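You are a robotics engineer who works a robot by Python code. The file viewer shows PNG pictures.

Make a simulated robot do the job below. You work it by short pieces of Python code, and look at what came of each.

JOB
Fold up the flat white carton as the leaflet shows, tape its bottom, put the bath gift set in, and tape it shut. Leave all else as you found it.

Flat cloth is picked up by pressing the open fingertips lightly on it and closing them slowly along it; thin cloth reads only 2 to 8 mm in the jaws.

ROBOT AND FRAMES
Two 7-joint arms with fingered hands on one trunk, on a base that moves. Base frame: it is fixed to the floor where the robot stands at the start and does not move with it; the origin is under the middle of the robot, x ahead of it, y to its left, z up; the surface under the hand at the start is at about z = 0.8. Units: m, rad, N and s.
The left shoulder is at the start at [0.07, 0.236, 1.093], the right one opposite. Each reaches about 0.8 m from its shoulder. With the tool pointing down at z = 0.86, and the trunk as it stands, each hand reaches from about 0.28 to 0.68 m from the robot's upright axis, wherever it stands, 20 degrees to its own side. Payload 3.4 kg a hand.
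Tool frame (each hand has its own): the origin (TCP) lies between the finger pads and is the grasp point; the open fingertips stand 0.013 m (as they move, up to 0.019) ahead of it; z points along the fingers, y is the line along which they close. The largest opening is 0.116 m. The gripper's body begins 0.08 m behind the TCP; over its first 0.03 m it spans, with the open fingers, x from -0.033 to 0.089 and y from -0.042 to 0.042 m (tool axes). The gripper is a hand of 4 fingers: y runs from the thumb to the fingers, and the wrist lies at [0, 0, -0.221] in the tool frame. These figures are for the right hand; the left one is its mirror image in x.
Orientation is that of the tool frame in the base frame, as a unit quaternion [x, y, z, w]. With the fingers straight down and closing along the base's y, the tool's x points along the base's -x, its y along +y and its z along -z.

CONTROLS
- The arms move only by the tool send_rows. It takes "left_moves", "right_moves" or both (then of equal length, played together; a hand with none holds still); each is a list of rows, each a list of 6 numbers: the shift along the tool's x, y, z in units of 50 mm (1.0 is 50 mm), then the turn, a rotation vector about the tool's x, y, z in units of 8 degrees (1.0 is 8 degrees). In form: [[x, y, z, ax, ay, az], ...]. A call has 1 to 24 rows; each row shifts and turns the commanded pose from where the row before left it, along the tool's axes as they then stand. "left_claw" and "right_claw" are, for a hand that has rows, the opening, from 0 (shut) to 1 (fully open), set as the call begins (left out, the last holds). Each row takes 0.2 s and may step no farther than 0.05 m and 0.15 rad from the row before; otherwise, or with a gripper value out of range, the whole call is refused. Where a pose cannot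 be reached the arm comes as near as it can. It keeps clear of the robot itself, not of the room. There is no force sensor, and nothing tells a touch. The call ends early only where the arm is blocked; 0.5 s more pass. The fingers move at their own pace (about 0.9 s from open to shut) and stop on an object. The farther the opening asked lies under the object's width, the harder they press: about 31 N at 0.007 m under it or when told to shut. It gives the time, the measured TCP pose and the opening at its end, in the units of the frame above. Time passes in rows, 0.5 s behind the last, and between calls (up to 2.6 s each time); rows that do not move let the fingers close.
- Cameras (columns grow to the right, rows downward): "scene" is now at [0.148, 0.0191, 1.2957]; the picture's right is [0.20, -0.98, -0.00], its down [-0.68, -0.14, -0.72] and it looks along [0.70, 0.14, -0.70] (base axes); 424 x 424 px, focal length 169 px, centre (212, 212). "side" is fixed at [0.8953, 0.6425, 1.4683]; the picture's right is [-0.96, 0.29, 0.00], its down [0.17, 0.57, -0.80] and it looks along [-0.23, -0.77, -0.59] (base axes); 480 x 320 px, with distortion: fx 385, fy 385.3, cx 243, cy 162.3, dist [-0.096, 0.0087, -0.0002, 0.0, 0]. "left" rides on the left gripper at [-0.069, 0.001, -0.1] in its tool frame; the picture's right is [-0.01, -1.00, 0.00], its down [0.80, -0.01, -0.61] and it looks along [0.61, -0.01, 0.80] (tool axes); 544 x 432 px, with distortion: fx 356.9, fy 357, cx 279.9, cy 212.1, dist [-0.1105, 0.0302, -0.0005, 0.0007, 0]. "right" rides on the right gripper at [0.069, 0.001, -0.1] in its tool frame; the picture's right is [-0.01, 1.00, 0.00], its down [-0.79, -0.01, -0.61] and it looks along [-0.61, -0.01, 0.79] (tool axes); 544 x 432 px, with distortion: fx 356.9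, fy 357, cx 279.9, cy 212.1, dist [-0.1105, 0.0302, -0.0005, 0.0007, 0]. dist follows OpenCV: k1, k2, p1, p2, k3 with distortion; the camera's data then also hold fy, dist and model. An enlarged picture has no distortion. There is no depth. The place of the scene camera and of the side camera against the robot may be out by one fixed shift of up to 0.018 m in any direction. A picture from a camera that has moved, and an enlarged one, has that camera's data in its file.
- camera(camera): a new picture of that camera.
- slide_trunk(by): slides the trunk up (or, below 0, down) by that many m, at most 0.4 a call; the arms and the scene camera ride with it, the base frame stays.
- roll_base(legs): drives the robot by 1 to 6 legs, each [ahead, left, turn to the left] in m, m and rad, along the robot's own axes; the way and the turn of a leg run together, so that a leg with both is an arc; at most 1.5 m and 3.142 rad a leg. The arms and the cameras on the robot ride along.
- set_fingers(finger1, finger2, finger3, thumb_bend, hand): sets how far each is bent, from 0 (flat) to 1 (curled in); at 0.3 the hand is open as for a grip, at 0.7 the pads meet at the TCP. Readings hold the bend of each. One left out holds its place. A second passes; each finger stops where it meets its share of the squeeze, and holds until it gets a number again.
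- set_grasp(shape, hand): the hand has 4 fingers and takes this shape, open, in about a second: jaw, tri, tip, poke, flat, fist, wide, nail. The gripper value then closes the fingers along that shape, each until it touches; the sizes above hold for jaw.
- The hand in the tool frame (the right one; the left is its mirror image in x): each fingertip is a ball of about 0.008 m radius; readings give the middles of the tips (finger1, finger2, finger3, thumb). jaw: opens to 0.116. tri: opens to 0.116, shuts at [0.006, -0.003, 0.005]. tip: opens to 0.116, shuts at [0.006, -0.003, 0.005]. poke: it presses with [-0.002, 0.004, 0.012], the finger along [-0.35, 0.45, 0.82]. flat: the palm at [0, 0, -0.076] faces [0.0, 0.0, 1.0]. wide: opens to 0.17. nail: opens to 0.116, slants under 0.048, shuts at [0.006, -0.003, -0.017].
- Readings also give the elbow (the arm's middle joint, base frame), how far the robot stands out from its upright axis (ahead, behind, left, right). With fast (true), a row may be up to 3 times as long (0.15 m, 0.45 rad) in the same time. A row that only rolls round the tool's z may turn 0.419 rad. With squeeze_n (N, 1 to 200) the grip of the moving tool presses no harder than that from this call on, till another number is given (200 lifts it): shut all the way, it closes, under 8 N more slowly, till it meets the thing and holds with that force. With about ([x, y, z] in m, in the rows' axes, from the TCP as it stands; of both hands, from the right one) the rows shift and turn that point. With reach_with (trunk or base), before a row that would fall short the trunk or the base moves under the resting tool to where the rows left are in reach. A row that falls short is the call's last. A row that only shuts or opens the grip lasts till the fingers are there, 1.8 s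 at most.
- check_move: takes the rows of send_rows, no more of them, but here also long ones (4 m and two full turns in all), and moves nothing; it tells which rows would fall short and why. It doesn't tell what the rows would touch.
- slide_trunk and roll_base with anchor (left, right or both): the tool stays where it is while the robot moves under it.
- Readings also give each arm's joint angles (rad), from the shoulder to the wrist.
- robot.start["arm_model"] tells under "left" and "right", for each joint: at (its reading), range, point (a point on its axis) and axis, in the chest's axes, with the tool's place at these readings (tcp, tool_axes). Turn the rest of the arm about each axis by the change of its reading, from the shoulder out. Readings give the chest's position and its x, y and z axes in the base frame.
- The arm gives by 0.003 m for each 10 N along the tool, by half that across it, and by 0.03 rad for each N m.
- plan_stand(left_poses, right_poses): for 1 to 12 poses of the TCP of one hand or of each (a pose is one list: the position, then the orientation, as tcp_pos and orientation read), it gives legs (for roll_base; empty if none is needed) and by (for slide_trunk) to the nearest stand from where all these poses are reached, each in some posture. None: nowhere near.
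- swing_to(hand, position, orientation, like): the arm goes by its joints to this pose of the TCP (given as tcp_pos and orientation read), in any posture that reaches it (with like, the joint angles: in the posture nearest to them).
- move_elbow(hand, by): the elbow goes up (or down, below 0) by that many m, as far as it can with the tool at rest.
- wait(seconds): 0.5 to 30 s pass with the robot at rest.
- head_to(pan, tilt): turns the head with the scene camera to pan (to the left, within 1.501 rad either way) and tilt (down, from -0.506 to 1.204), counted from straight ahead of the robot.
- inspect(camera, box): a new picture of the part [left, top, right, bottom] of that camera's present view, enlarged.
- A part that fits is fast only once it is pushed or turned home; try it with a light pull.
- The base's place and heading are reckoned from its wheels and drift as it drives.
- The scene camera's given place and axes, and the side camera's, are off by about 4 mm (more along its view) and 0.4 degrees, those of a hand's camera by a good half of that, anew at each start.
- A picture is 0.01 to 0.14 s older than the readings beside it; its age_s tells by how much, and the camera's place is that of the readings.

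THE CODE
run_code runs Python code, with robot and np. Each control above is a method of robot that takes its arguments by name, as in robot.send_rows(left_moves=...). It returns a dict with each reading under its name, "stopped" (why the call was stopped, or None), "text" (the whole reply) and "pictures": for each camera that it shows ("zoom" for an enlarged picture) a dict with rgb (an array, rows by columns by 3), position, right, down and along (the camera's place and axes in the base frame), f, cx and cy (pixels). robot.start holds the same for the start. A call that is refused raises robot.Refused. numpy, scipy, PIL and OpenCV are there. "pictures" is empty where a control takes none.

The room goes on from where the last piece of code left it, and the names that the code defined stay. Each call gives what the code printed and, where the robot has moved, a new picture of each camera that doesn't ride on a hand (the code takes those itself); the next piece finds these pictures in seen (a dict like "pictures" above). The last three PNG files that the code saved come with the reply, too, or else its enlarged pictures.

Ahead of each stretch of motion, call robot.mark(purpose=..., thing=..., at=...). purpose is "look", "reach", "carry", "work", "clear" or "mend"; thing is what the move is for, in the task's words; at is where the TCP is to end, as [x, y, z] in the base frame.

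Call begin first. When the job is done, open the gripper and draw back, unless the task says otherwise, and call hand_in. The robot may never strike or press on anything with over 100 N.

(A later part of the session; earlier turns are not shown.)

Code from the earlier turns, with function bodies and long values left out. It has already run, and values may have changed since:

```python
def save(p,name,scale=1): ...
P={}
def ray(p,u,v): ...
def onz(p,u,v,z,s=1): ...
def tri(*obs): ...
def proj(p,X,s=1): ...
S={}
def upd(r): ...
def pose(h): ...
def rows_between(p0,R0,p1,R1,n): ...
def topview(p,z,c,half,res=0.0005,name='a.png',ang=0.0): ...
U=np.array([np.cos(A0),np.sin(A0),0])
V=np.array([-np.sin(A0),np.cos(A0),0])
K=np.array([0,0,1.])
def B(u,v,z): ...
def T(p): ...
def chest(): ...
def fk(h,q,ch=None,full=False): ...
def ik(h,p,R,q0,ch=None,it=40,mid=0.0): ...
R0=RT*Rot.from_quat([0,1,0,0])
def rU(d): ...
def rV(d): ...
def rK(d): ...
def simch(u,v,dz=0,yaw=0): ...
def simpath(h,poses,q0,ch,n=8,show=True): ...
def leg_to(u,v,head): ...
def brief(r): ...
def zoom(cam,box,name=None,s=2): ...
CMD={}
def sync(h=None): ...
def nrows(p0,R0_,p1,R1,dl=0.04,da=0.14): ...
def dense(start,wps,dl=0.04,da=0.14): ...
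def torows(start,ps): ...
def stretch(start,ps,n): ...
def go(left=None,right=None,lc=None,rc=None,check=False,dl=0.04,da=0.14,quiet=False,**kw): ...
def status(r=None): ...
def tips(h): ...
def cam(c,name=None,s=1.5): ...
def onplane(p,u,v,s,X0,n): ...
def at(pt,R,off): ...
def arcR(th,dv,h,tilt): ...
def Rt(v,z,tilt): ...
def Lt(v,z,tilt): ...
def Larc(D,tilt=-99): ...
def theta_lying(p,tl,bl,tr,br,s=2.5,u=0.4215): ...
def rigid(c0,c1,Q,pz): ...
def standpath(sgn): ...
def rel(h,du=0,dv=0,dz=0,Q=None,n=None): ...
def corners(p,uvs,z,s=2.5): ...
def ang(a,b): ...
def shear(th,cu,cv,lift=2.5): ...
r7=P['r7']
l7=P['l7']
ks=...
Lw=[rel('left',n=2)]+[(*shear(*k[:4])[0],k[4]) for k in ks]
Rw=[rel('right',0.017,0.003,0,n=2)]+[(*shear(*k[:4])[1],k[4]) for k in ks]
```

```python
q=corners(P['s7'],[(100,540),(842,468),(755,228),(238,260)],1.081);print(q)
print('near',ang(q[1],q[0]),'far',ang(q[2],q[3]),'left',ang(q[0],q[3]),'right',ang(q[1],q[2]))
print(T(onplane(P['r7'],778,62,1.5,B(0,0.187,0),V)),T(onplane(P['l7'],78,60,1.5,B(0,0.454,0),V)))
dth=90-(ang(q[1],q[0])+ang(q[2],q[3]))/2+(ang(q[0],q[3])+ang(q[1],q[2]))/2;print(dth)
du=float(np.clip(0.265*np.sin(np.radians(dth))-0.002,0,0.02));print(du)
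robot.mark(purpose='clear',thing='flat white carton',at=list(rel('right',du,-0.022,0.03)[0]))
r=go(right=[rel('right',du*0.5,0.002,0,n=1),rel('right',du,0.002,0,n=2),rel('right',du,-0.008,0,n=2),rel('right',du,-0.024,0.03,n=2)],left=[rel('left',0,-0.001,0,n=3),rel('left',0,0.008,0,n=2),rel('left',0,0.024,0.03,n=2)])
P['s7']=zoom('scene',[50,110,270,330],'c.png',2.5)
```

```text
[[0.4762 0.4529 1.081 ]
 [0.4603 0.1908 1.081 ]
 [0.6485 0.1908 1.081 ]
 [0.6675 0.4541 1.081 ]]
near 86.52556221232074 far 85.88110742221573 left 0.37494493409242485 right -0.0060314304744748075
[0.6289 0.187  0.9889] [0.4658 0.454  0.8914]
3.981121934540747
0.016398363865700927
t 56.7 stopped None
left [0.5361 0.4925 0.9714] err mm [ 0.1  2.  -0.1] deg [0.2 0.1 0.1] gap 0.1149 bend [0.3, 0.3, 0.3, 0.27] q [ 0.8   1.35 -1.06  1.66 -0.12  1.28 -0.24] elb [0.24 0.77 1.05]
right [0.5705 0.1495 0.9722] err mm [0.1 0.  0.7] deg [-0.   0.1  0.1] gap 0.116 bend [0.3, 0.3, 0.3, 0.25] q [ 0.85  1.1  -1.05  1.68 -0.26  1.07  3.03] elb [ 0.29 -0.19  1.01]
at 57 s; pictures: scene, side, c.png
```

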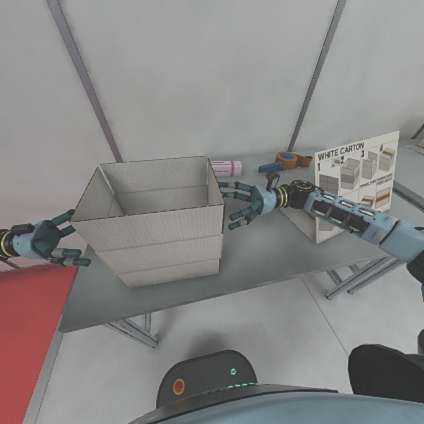

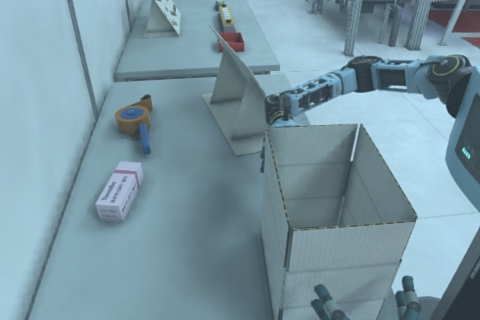

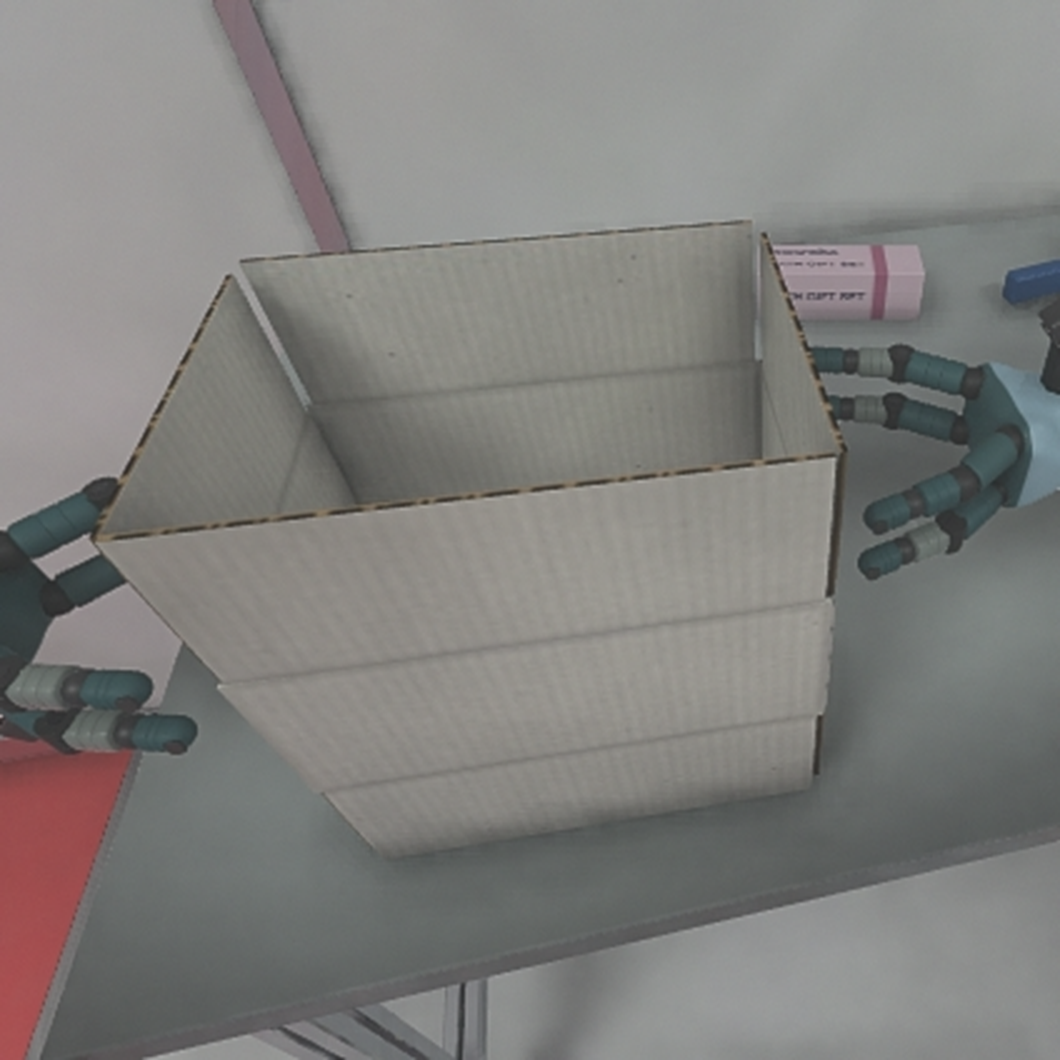

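```python
q=corners(P['s7'],[(100,540),(838,454),(755,221),(238,260)],1.081);print(q)
print('near',ang(q[1],q[0]),'far',ang(q[2],q[3]),'left',ang(q[0],q[3]),'right',ang(q[1],q[2]))
P['d7']=zoom('side',[250,110,430,250],'a.png',2.5)
P['r7']=cam('right','b.png');P['l7']=cam('left','c.png')
```

```text
[[0.4762 0.4528 1.081 ]
 [0.4681 0.1904 1.081 ]
 [0.6561 0.1895 1.081 ]
 [0.6674 0.4541 1.081 ]]
near 88.23027845490361 far 87.53987089009036 left 0.36780747692810384 right -0.29163008180179373
at 57 s; pictures: a.png, b.png, c.png
```

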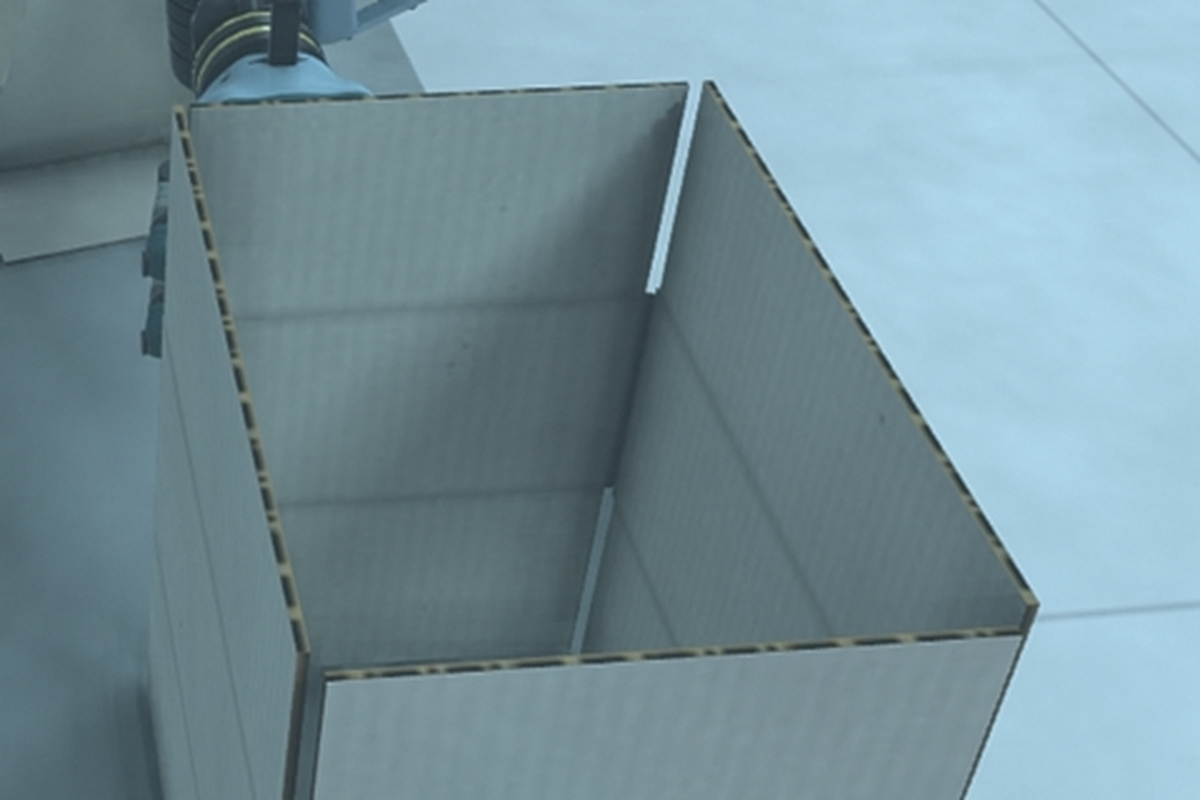

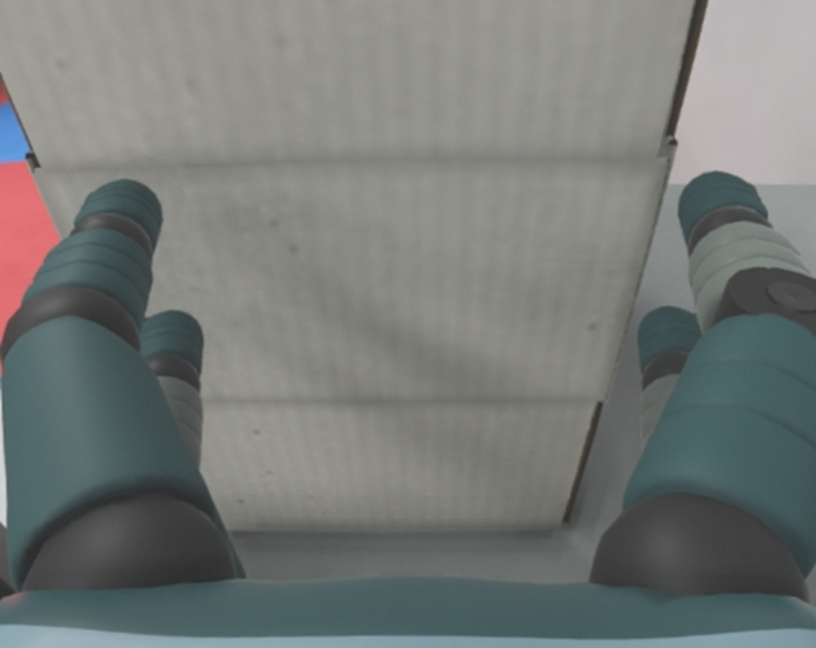

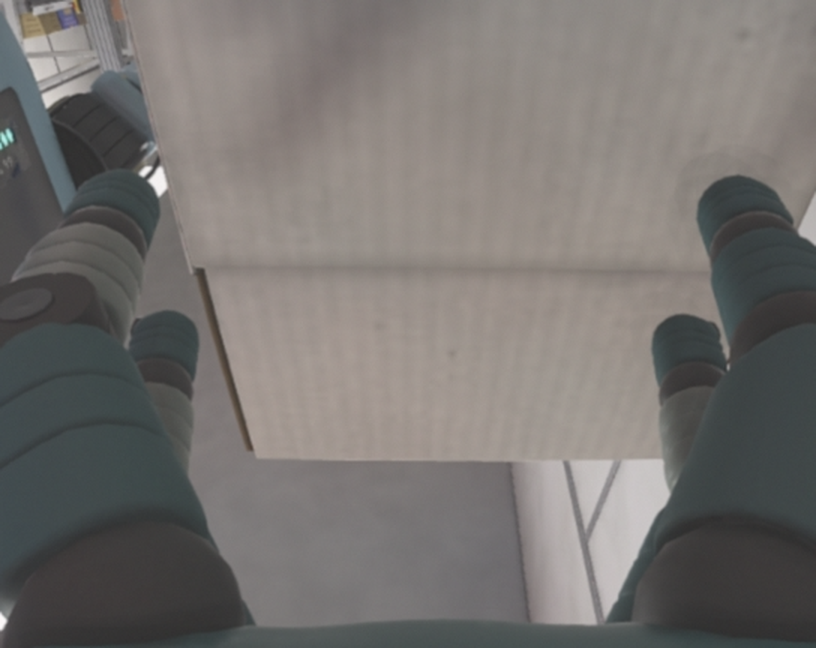

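```python
r7=P['r7'];l7=P['l7']
for uv in[(35,168),(665,158),(603,401),(565,523)]: print('R',T(onplane(r7,*uv,1.5,B(0,0.187,0),V)))
for uv in[(191,270),(256,457)]: print('L',T(onplane(l7,*uv,1.5,B(0,0.454,0),V)))
RV=rK(90)*R0     # fingers down, closing along U; cameras outward
print(RV.as_matrix().T@np.c_[U,V,K])
def flapR(al,r,pitch,uc,vh,zh):
    a=np.radians(al);Q=rU(90-pitch)*RV
    return at((uc,vh+r*np.sin(a)-0.010*np.cos(a),zh+r*np.cos(a)+0.010*np.sin(a)),Q,np.array([0.019,0,0.009]))
def flapL(al,r,pitch,uc,vh,zh):
    a=np.radians(al);Q=rU(-(90-pitch))*RV
    return at((uc,vh-r*np.sin(a)+0.010*np.cos(a),zh+r*np.cos(a)+0.010*np.sin(a)),Q,np.array([-0.019,0,0.009]))
gR=(0.547,0.1885,0.986);gL=(0.554,0.4525,0.986)
pR=flapR(-12,0.07,35,*gR);pL=flapL(-12,0.07,35,*gL)
Rc=CMD['right'][1]
RW=[(B(0.555,0.148,1.02),rU(-12)*rV(-60)*Rc,4),(B(0.548,0.145,1.06),rU(-25)*rV(-120)*Rc,4),(*pR,5)]
LW=[(B(0.545,0.497,1.04),rU(15)*CMD['left'][1],6),(*pL,7)]
print((pR[1]*(rU(-35)*rV(-180)*Rc).inv()).magnitude())
go(left=LW,right=RW,check=True)
```

```text
R [0.4632 0.187  0.9891]
R [0.6369 0.187  0.9887]
R [0.638  0.187  0.8958]
R [0.6373 0.187  0.8131]
L [0.4635 0.454  0.989 ]
L [0.4679 0.454  1.0798]
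[[-0. -1.  0.]
 [-1.  0.  0.]
 [ 0.  0. -1.]]
1.7772239894833363e-16
13 rows: every row is in reach
left fingertips at the last pose, as now bent (base frame): [[0.573, 0.376, 1.055], [0.569, 0.355, 1.086], [0.698, 0.328, 1.086], [0.702, 0.348, 1.055]]
right fingertips at the last pose, as now bent (base frame): [[0.504, 0.064, 1.054], [0.508, 0.085, 1.086], [0.638, 0.059, 1.086], [0.634, 0.038, 1.055]]
at 57 s; pictures: scene, side
```

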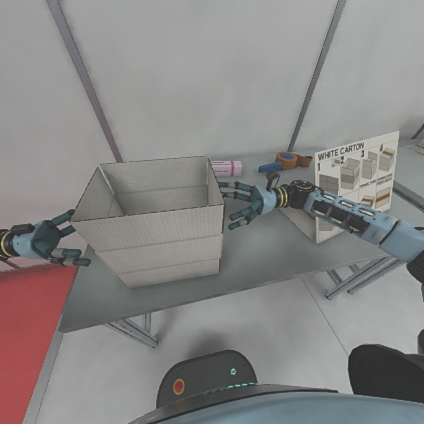

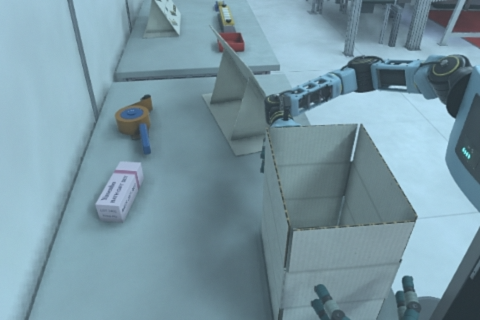

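```python
gR=(0.550,0.1885,0.988);gL=(0.552,0.4525,0.988)
pR=flapR(-10,0.075,35,*gR);pL=flapL(-10,0.075,35,*gL)
RW=[(B(0.555,0.148,1.02),rU(-12)*rV(-60)*Rc,4),(B(0.548,0.145,1.06),rU(-25)*rV(-120)*Rc,4),(*pR,5)]
LW=[(B(0.545,0.497,1.04),rU(15)*CMD['left'][1],6),(*pL,7)]
robot.mark(purpose='reach',thing='short bottom flaps of the carton',at=list(pR[0]))
r=go(left=LW,right=RW,lc=0.55,rc=0.55,fast=True)
print(tips('left'),tips('right'),S['right_fingertips'])
P['s7']=zoom('scene',[30,100,270,340],'c.png',2.5)
```

```text
t 59.9 stopped None
left [0.5516 0.4737 1.0821] err mm [-0.4  1.8  1.2] deg [ 0.1 -0.1 -0.2] gap 0.0639 bend [0.48, 0.48, 0.48, 0.48] q [ 1.33  1.21 -0.93  1.74 -0.78  1.46  0.62] elb [0.29 0.76 1.09]
right [0.5498 0.1711 1.0806] err mm [-0.2  1.9 -0.3] deg [-0.1  0.1  0. ] gap 0.0626 bend [0.48, 0.48, 0.48, 0.48] q [ 1.18  0.95 -0.73  1.85 -1.03  1.39  0.9 ] elb [ 0.34 -0.17  1.05]
[[0.5113 0.4805 1.0631]
 [0.5126 0.4589 1.0948]
 [0.5918 0.4588 1.0951]
 [0.5909 0.4813 1.0651]] [[0.5103 0.1636 1.0626]
 [0.511  0.1864 1.0934]
 [0.5903 0.1862 1.0933]
 [0.5889 0.165  1.063 ]] [[0.0191, 0.0395, 0.0043], [-0.0192, 0.0389, 0.0053], [-0.0191, -0.0404, 0.005], [0.0178, -0.0391, 0.0051]]
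at 60 s; pictures: scene, side, c.png
```

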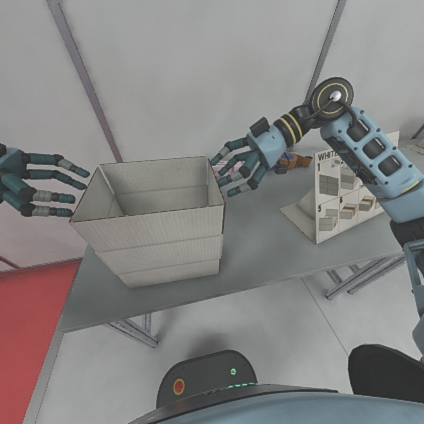

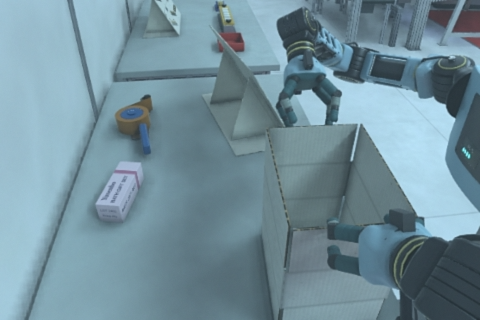

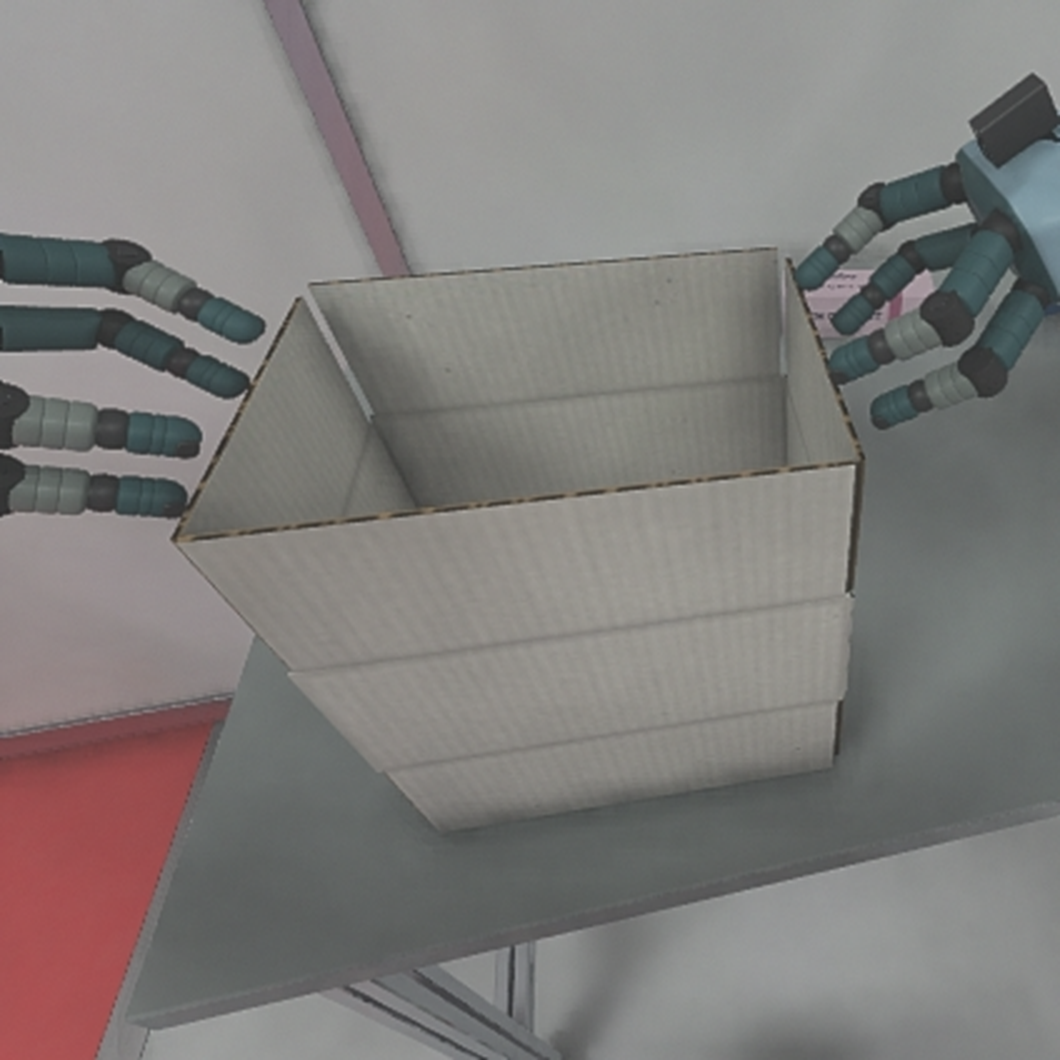

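```python
def flapR(al,r,pitch,uc,vh,zh):
    a=np.radians(al);Q=rU(90-pitch)*RV
    return at((uc,vh+r*np.sin(a)-0.010*np.cos(a),zh+r*np.cos(a)+0.010*np.sin(a)),Q,np.array([0.019,0,0.005]))
def flapL(al,r,pitch,uc,vh,zh):
    a=np.radians(al);Q=rU(-(90-pitch))*RV
    return at((uc,vh-r*np.sin(a)+0.010*np.cos(a),zh+r*np.cos(a)+0.010*np.sin(a)),Q,np.array([-0.019,0,0.005]))
gR=(0.550,0.187,0.988);gL=(0.552,0.4515,0.988)
ks=[(5,0.073,36,2),(25,0.070,39,2),(45,0.068,44,2),(65,0.066,50,2),(82,0.065,56,2),(95,0.065,60,2)]
RW=[(*flapR(*k[:3],*gR),k[3]) for k in ks];LW=[(*flapL(*k[:3],*gL),k[3]) for k in ks]
robot.mark(purpose='work',thing='short bottom flaps of the carton',at=list(RW[-1][0]))
r=go(left=LW,right=RW)
print(tips('left'),tips('right'))
P['s7']=zoom('scene',[30,100,270,340],'c.png',2.5);P['r7']=cam('right','a.png');P['l7']=cam('left','b.png')
```

```text
t 62.8 stopped None
left [0.5503 0.3727 1.0103] err mm [-1.7  0.8  4.2] deg [-0.2  0.1 -0.2] gap 0.0637 bend [0.48, 0.48, 0.48, 0.48] q [ 1.52  0.88 -1.19  1.86 -1.22  1.46  1.02] elb [0.36 0.71 1.1 ]
right [0.5516 0.2676 1.0065] err mm [1.6 1.  0.4] deg [-0.  -0.1 -0.1] gap 0.0643 bend [0.48, 0.48, 0.48, 0.48] q [ 1.43  0.58 -1.09  1.79 -1.41  1.5   1.21] elb [ 0.41 -0.09  1.07]
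[[0.51   0.3869 0.9959]
 [0.5113 0.354  1.0157]
 [0.5905 0.3537 1.0159]
 [0.5892 0.3853 0.9974]] [[0.5116 0.2546 0.9926]
 [0.5127 0.2869 1.0114]
 [0.592  0.2866 1.0118]
 [0.5922 0.2536 0.9931]]
at 63 s; pictures: scene, side, c.png, a.png, b.png
```

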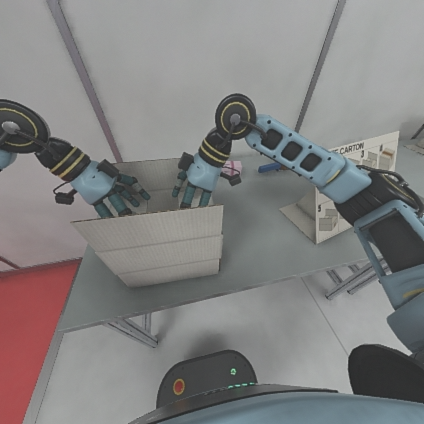

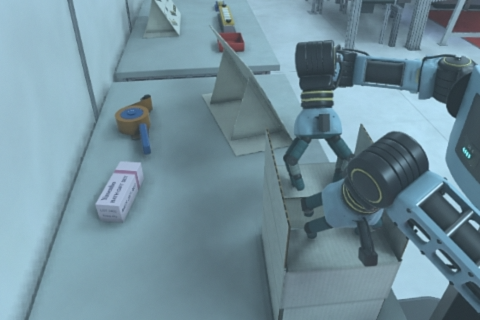

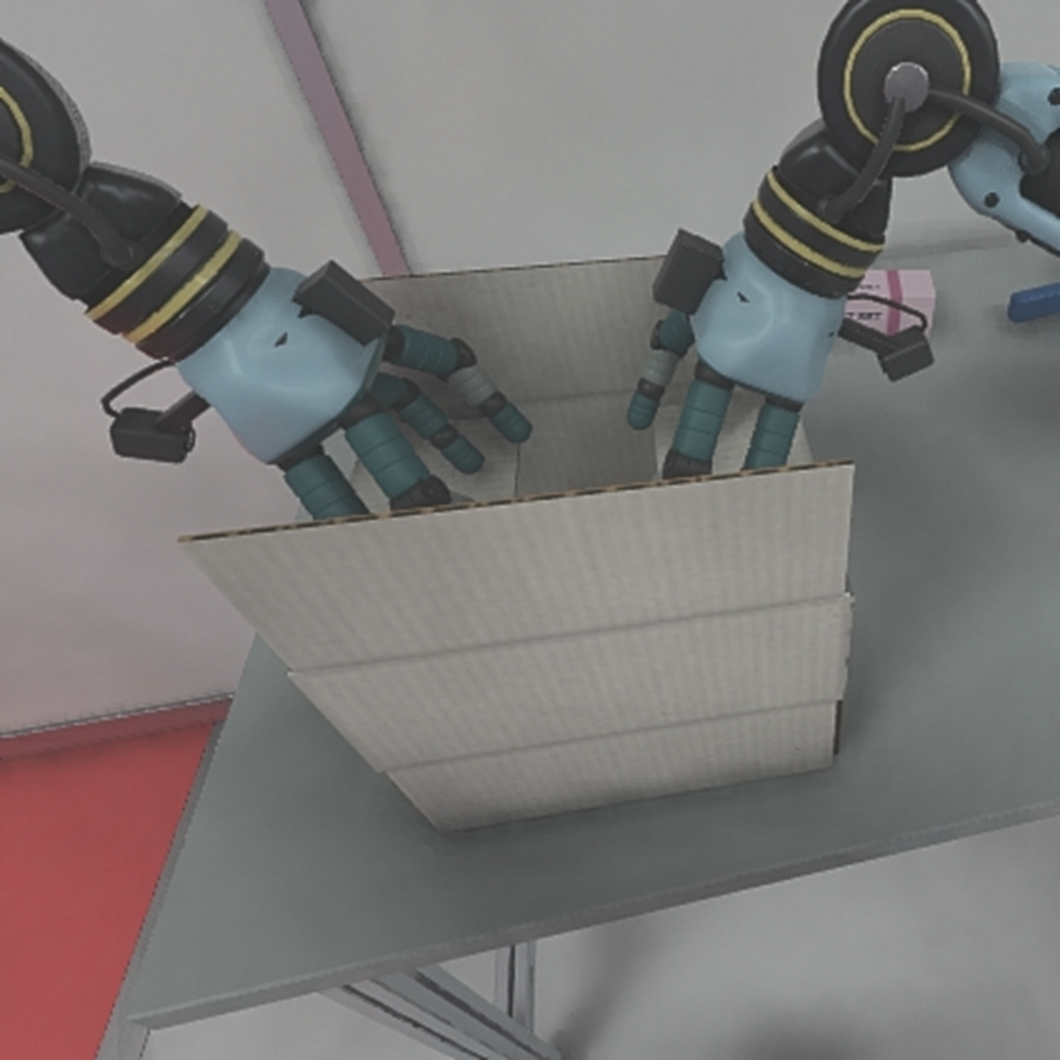

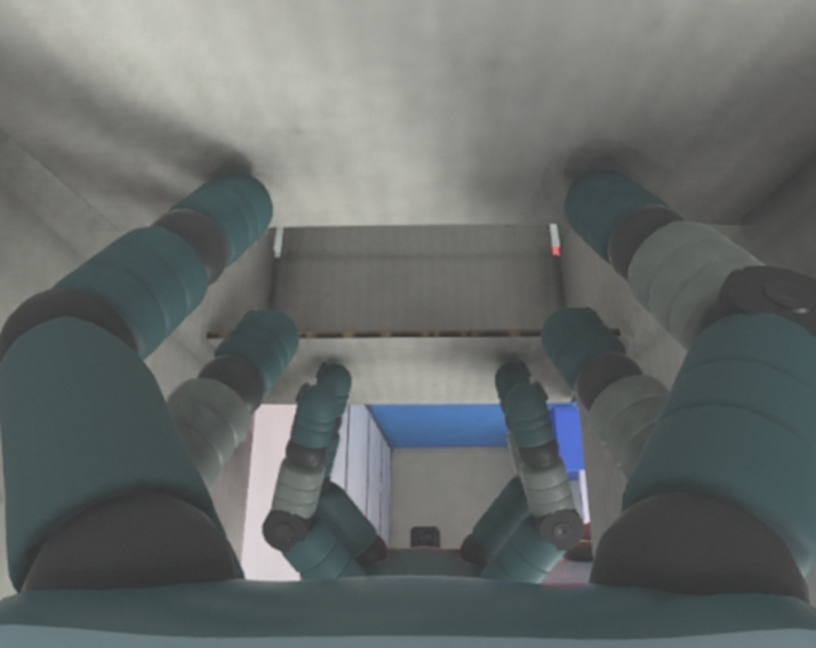

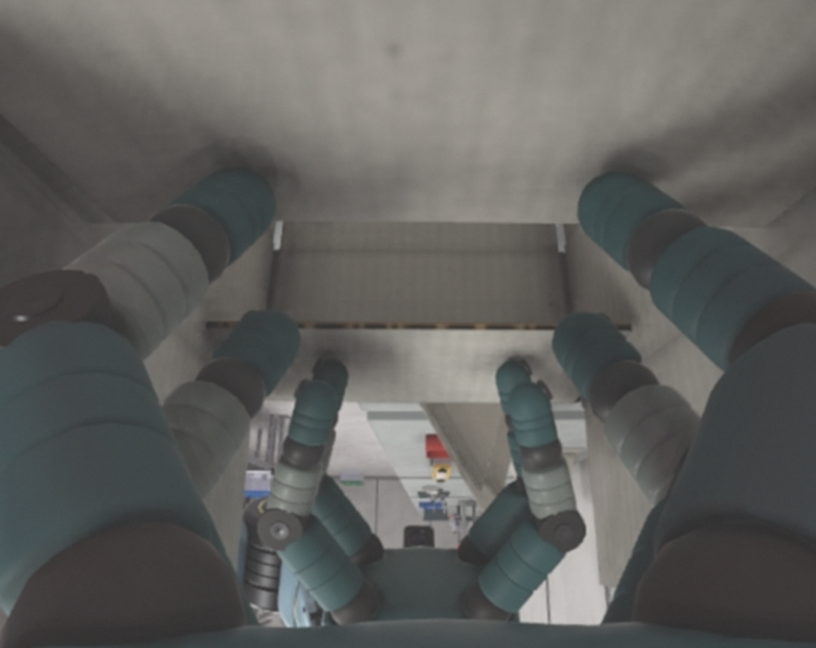

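```python
print('chest',S['chest position'],S['chest axes'])
ks=[(104,0.065,63,3)]
RW=[(*flapR(*k[:3],*gR),k[3]) for k in ks];LW=[(*flapL(*k[:3],*gL),k[3]) for k in ks]
r=go(left=LW,right=RW)
print(tips('left'),tips('right'));print('chest',S['chest position'],S['chest axes'])
P['r7']=cam('right','a.png');P['l7']=cam('left','b.png')
```

```text
chest [0.1564, 0.2486, 1.0968] [[0.9805, -0.1965, -0.0021], [0.1965, 0.9805, -0.0003], [0.0021, -0.0001, 1.0]]
t 64.0 stopped None
left [0.5525 0.3714 0.9956] err mm [0.5 0.1 0.5] deg [-0.1  0.1 -0.2] gap 0.0641 bend [0.48, 0.48, 0.48, 0.48] q [ 1.53  0.86 -1.22  1.86 -1.26  1.48  1.03] elb [0.37 0.7  1.1 ]
right [0.5501 0.2685 0.9966] err mm [0.1 1.4 1.5] deg [-0.2  0.   0.1] gap 0.0639 bend [0.48, 0.48, 0.48, 0.48] q [ 1.44  0.55 -1.12  1.78 -1.44  1.53  1.23] elb [ 0.42 -0.08  1.08]
[[0.5122 0.3864 0.9821]
 [0.5135 0.3524 1.    ]
 [0.5927 0.3522 1.0001]
 [0.5928 0.3843 0.9829]] [[0.5101 0.2546 0.9836]
 [0.5111 0.288  1.0005]
 [0.5904 0.2879 1.0007]
 [0.5907 0.254  0.9839]]
chest [0.1565, 0.2486, 1.0968] [[0.9805, -0.1966, -0.0022], [0.1966, 0.9805, -0.0003], [0.0022, -0.0002, 1.0]]
at 64 s; pictures: scene, side, a.png, b.png
```

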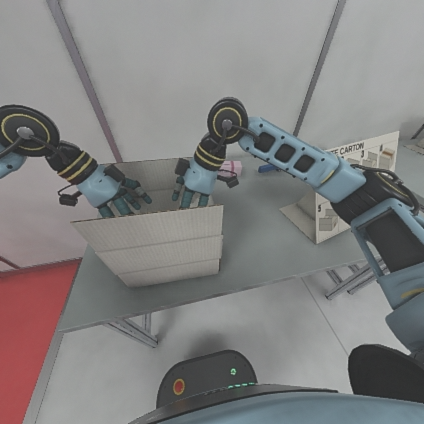

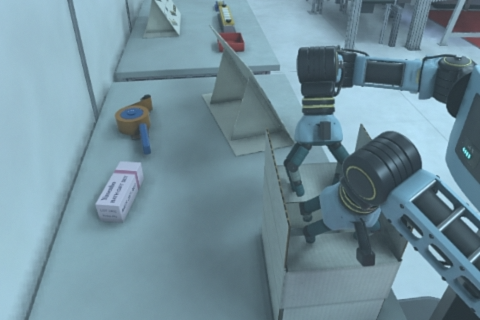

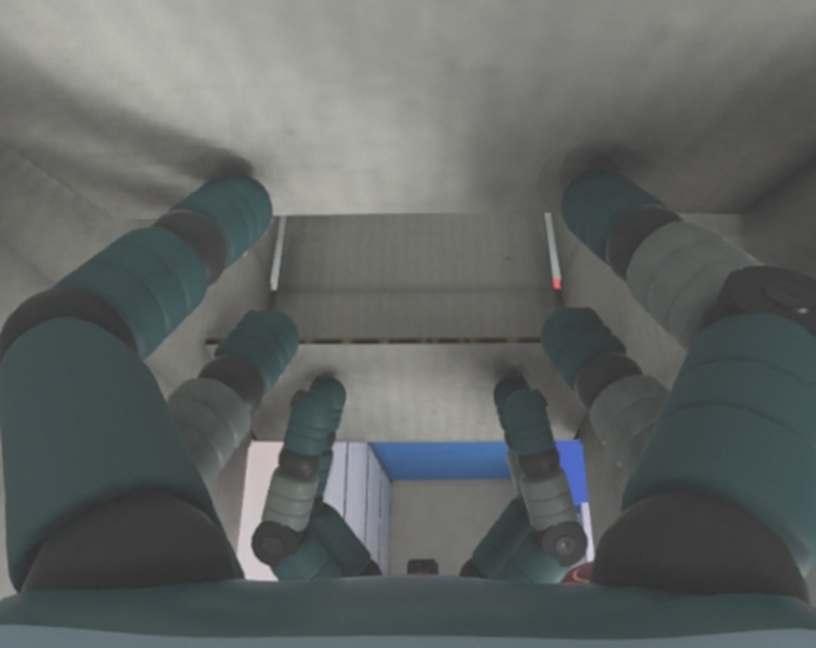

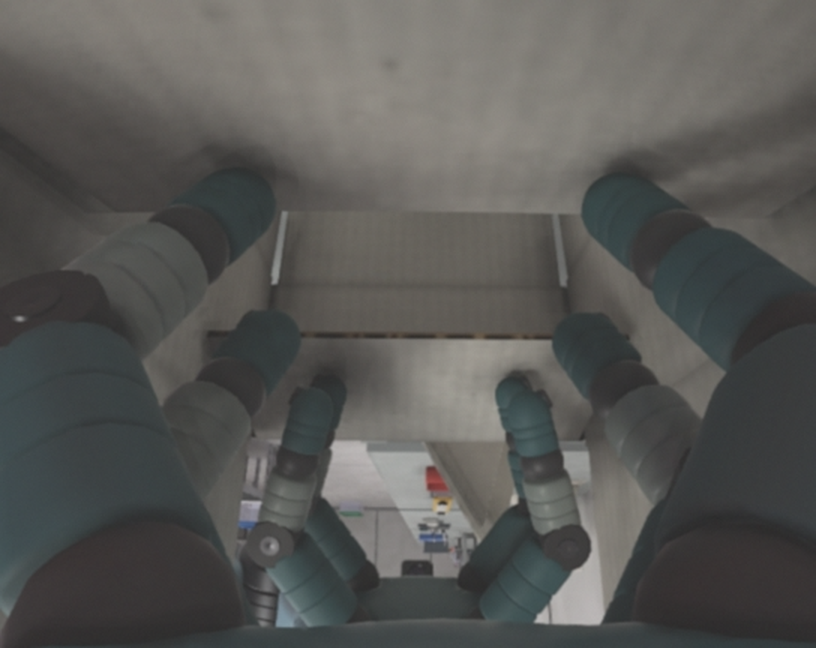

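```python
def errs(h):
    p,R=pose(h);return T(p-CMD[h][0])*1000
for k in [(120,0.064,68,3),(138,0.063,74,3)]:
    r=go(left=[(*flapL(*k[:3],*gL),k[3])],right=[(*flapR(*k[:3],*gR),k[3])])
    if max(np.linalg.norm(errs('left')),np.linalg.norm(errs('right')))>4.5: print('resist at',k);break
P['r7']=cam('right','a.png');P['l7']=cam('left','b.png')
```

```text
t 65.3 stopped None
left [0.5519 0.3771 0.9781] err mm [-0.1  1.8  1.7] deg [-0.3  0.  -0.4] gap 0.0627 bend [0.48, 0.48, 0.48, 0.48] q [ 1.53  0.83 -1.26  1.87 -1.32  1.52  1.06] elb [0.38 0.7  1.1 ]
right [0.551  0.2639 0.9774] err mm [1.  0.7 1. ] deg [0.1 0.1 0.1] gap 0.0628 bend [0.48, 0.48, 0.48, 0.48] q [ 1.45  0.53 -1.17  1.77 -1.48  1.56  1.24] elb [ 0.42 -0.08  1.08]
t 66.6 stopped None
left [0.5515 0.385  0.9602] err mm [-0.5 -0.   2.3] deg [ 0.2  0.1 -0.2] gap 0.0642 bend [0.48, 0.48, 0.48, 0.48] q [ 1.55  0.8  -1.31  1.87 -1.38  1.57  1.08] elb [0.38 0.69 1.1 ]
right [0.5516 0.2548 0.9579] err mm [ 1.6  1.3 -0. ] deg [-0.2  0.1  0.1] gap 0.064 bend [0.48, 0.48, 0.48, 0.48] q [ 1.47  0.51 -1.22  1.76 -1.52  1.62  1.25] elb [ 0.42 -0.07  1.08]
at 67 s; pictures: scene, side, a.png, b.png
```

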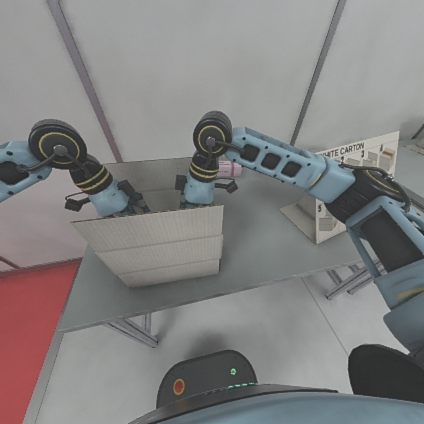

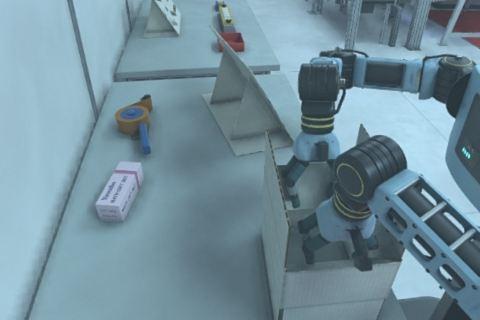

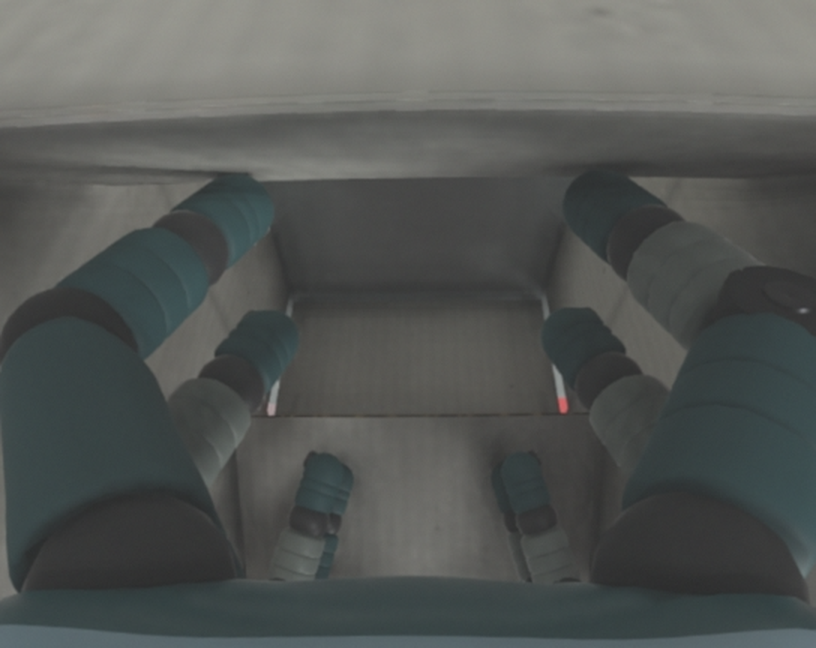

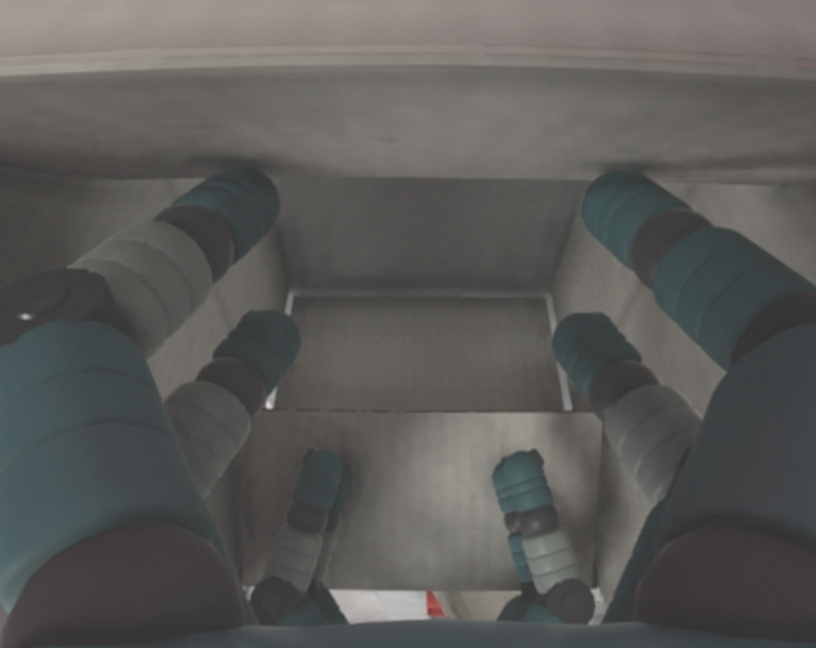

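```python
ks=[(118,0.064,68,2),(95,0.064,62,2),(75,0.066,58,1)]
RW=[(*flapR(*k[:3],*gR),k[3]) for k in ks]+[(B(0.551,0.275,1.13),rU(38)*RV,4)]
LW=[(*flapL(*k[:3],*gL),k[3]) for k in ks]+[(B(0.55,0.48,1.11),rU(-40)*RV,4)]
robot.mark(purpose='clear',thing='short bottom flaps of the carton',at=list(RW[-1][0]))
r=go(left=LW,right=RW)
robot.mark(purpose='reach',thing='long bottom flaps of the carton',at=list(B(0.551,0.30,1.07)))
r=upd(robot.set_fingers(hand='right',finger1=0.0,finger2=0.0,finger3=0.0,thumb_bend=0.0));print(S['right_fingertips'],S['right_finger_gap'],S['right_bend'])
P['s7']=zoom('scene',[30,60,290,320],'c.png',2.5);P['r7']=cam('right','a.png');P['d7']=zoom('side',[250,110,430,280],'b.png',2.5)
```

```text
t 69.1 stopped None
left [0.548  0.4812 1.1096] err mm [-2.   1.2 -0.4] deg [ 0.   0.1 -0. ] gap 0.0638 bend [0.48, 0.48, 0.48, 0.48] q [ 1.57  1.09 -0.98  1.67 -0.95  1.69  0.81] elb [0.32 0.74 1.11]
right [0.5524 0.2757 1.1324] err mm [1.4 0.7 2.4] deg [-0.2  0.2 -0.2] gap 0.0641 bend [0.48, 0.48, 0.48, 0.47] q [ 1.61  0.49 -0.94  1.6  -1.25  1.6   1.24] elb [ 0.42 -0.07  1.13]
[[0.0192, 0.0809, -0.0045], [-0.0188, 0.0801, -0.0038], [-0.0181, -0.0818, -0.0035], [0.0174, -0.0921, -0.0102]] 0.1577 [0.14, 0.15, 0.14, 0.0]
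at 71 s; pictures: scene, side, c.png, a.png, b.png
```

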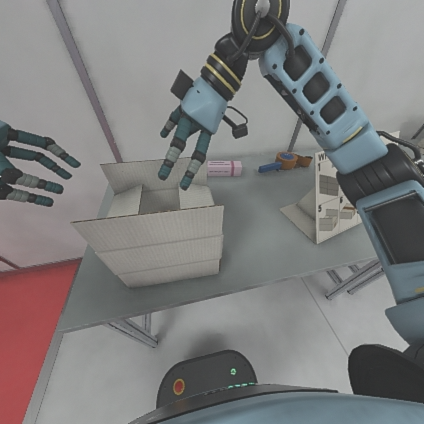

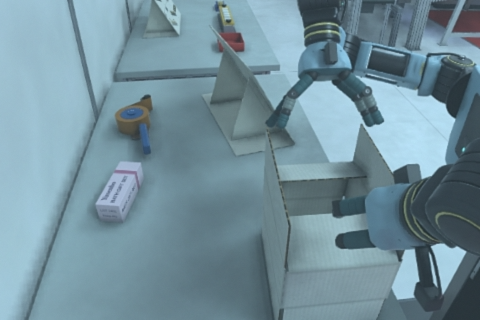

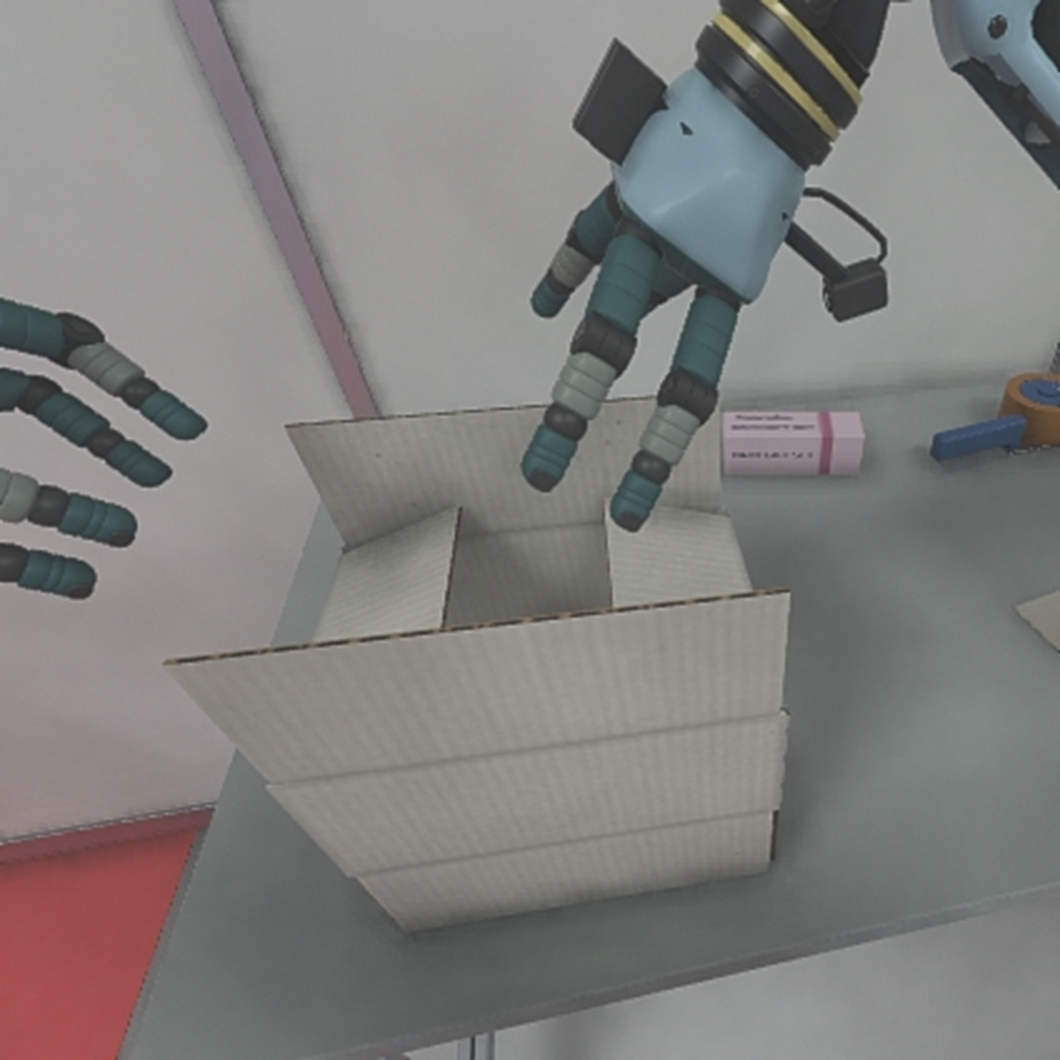

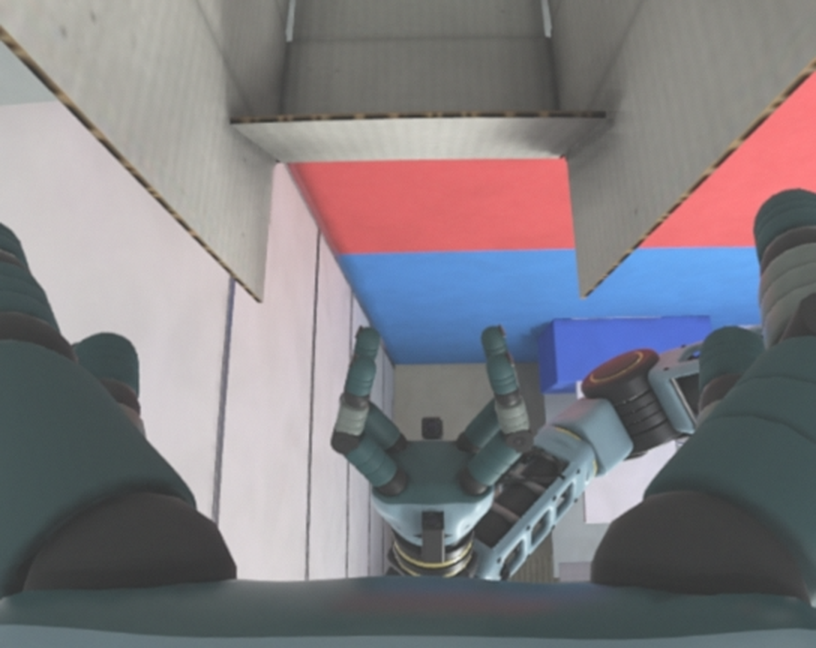

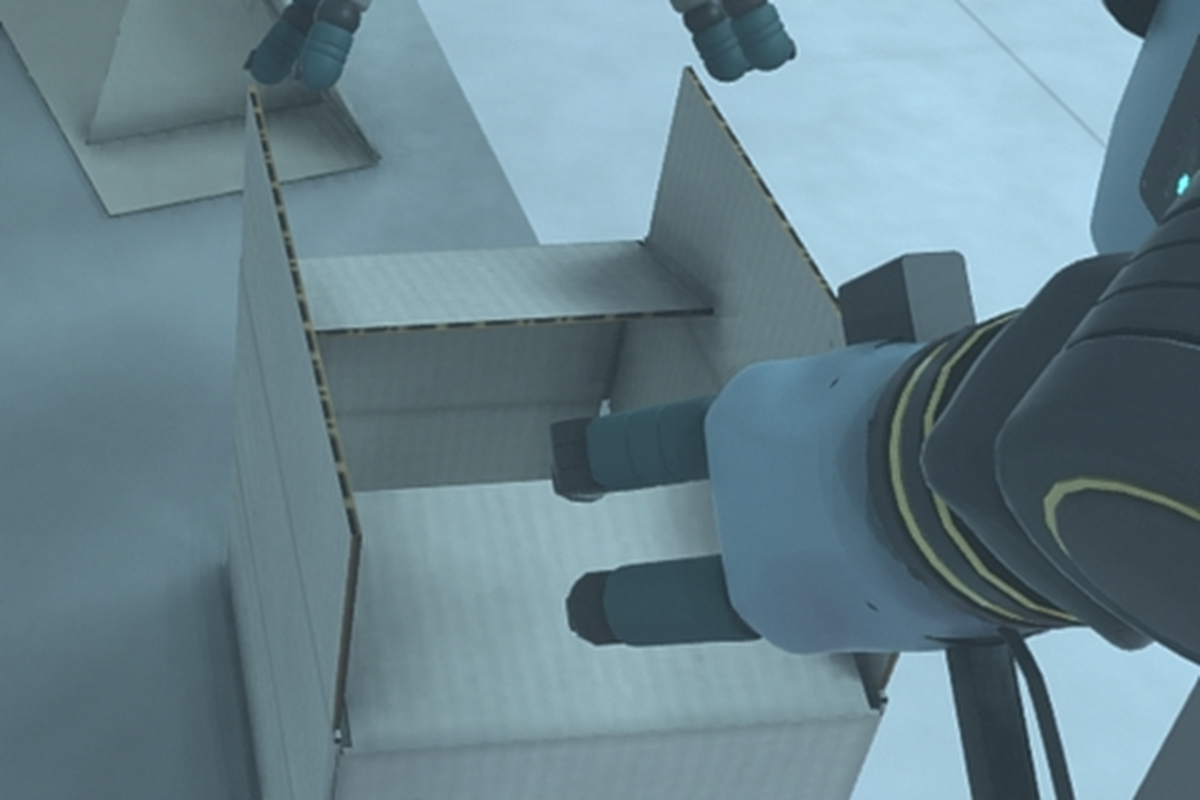

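```python
r7=P['r7']
for n,uv in [('far flap left end',(262,300)),('near flap left end',(582,295)),('far',(0,30)),('near',(816,62))]: print(n,T(onz(r7,*uv,1.081,1.5)))
TH=np.array([0.0174,-0.0921,-0.0102])   # thumb tip, spread
Q0=rU(35)*RV
print(T(rV(20).apply(U)))
RW=[(*at((0.660,0.29,1.115),rV(18)*Q0,TH),4),(*at((0.660,0.295,1.068),rV(18)*Q0,TH),3),(*at((0.634,0.295,1.068),rV(14)*Q0,TH),2),(*at((0.631,0.295,1.067),Q0,TH),3)]
for w in RW: print(T(w[0]+w[1].apply([0.019,0.093,-0.012])))
go(right=RW,check=True)
```

```text
far flap left end [0.6449 0.4448 1.081 ]
near flap left end [0.4661 0.4423 1.081 ]
far [0.6435 0.2446 1.081 ]
near [0.4611 0.2583 1.081 ]
[ 0.9397  0.     -0.342 ]
[0.4841 0.2877 1.1727]
[0.4841 0.2927 1.1257]
[0.4545 0.2927 1.1133]
[0.4459 0.2927 1.0676]
12 rows: every row is in reach
right fingertips at the last pose, as now bent (base frame): [[0.508, 0.202, 1.061], [0.516, 0.232, 1.083], [0.673, 0.2, 1.083], [0.677, 0.165, 1.067]]
at 71 s; pictures: scene, side
```

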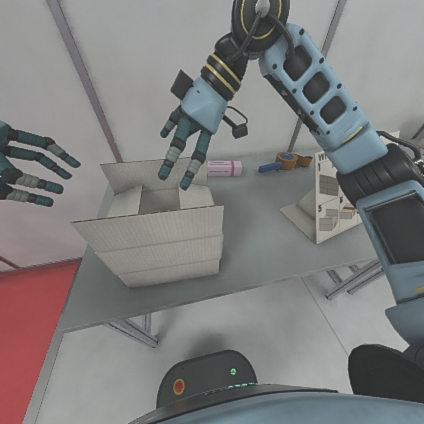

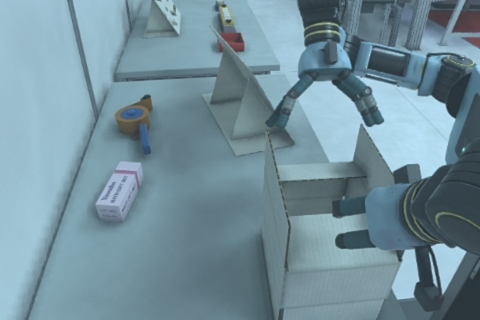

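```python
QL=rU(-35)*RV;TN=np.array([-0.019,0.040,0.005])
RW=[(*at((0.670,0.262,1.115),rV(8)*Q0,TH),4),(*at((0.670,0.262,1.076),rV(8)*Q0,TH),3),(*at((0.654,0.262,1.074),rV(8)*Q0,TH),2),(*at((0.630,0.262,1.070),rV(5)*Q0,TH),2),(*at((0.632,0.262,1.068),Q0,TH),2)]
LW=[(*at((0.441,0.40,1.105),QL,TN),4),(*at((0.441,0.385,1.062),QL,TN),3),(*at((0.456,0.385,1.061),QL,TN),2),(*at((0.478,0.385,1.058),QL,TN),2),(*at((0.480,0.385,1.058),QL,TN),2)]
robot.mark(purpose='work',thing='long bottom flaps of the carton',at=list(RW[-1][0]))
r=go(left=LW,right=RW)
print(tips('left'),tips('right'))
P['s7']=zoom('scene',[30,60,290,320],'c.png',2.5);P['r7']=cam('right','a.png');P['d7']=zoom('side',[250,110,430,280],'b.png',2.5)
```

```text
t 73.9 stopped None
left [0.512  0.3744 1.0741] err mm [-8.   2.1  1.1] deg [ 0.1  0.8 -0.9] gap 0.0695 bend [0.41, 0.41, 0.48, 0.48] q [ 1.6   0.93 -1.09  1.92 -1.05  1.51  1.09] elb [0.36 0.71 1.12]
right [0.5454 0.28   1.0759] err mm [ 5.5 -2.1  6.3] deg [-0.7 -0.7 -1.3] gap 0.1764 bend [0.0, 0.0, 0.0, 0.07] q [ 1.53  0.53 -1.01  1.74 -1.33  1.53  1.28] elb [ 0.42 -0.08  1.1 ]
[[0.4622 0.3882 1.0603]
 [0.4618 0.3575 1.0822]
 [0.5521 0.3555 1.0807]
 [0.5524 0.3862 1.0587]] [[0.4457 0.2556 1.0793]
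 [0.4532 0.2915 1.0954]
 [0.6367 0.2869 1.0971]
 [0.6374 0.2569 1.0776]]
at 74 s; pictures: scene, side, c.png, a.png, b.png
```

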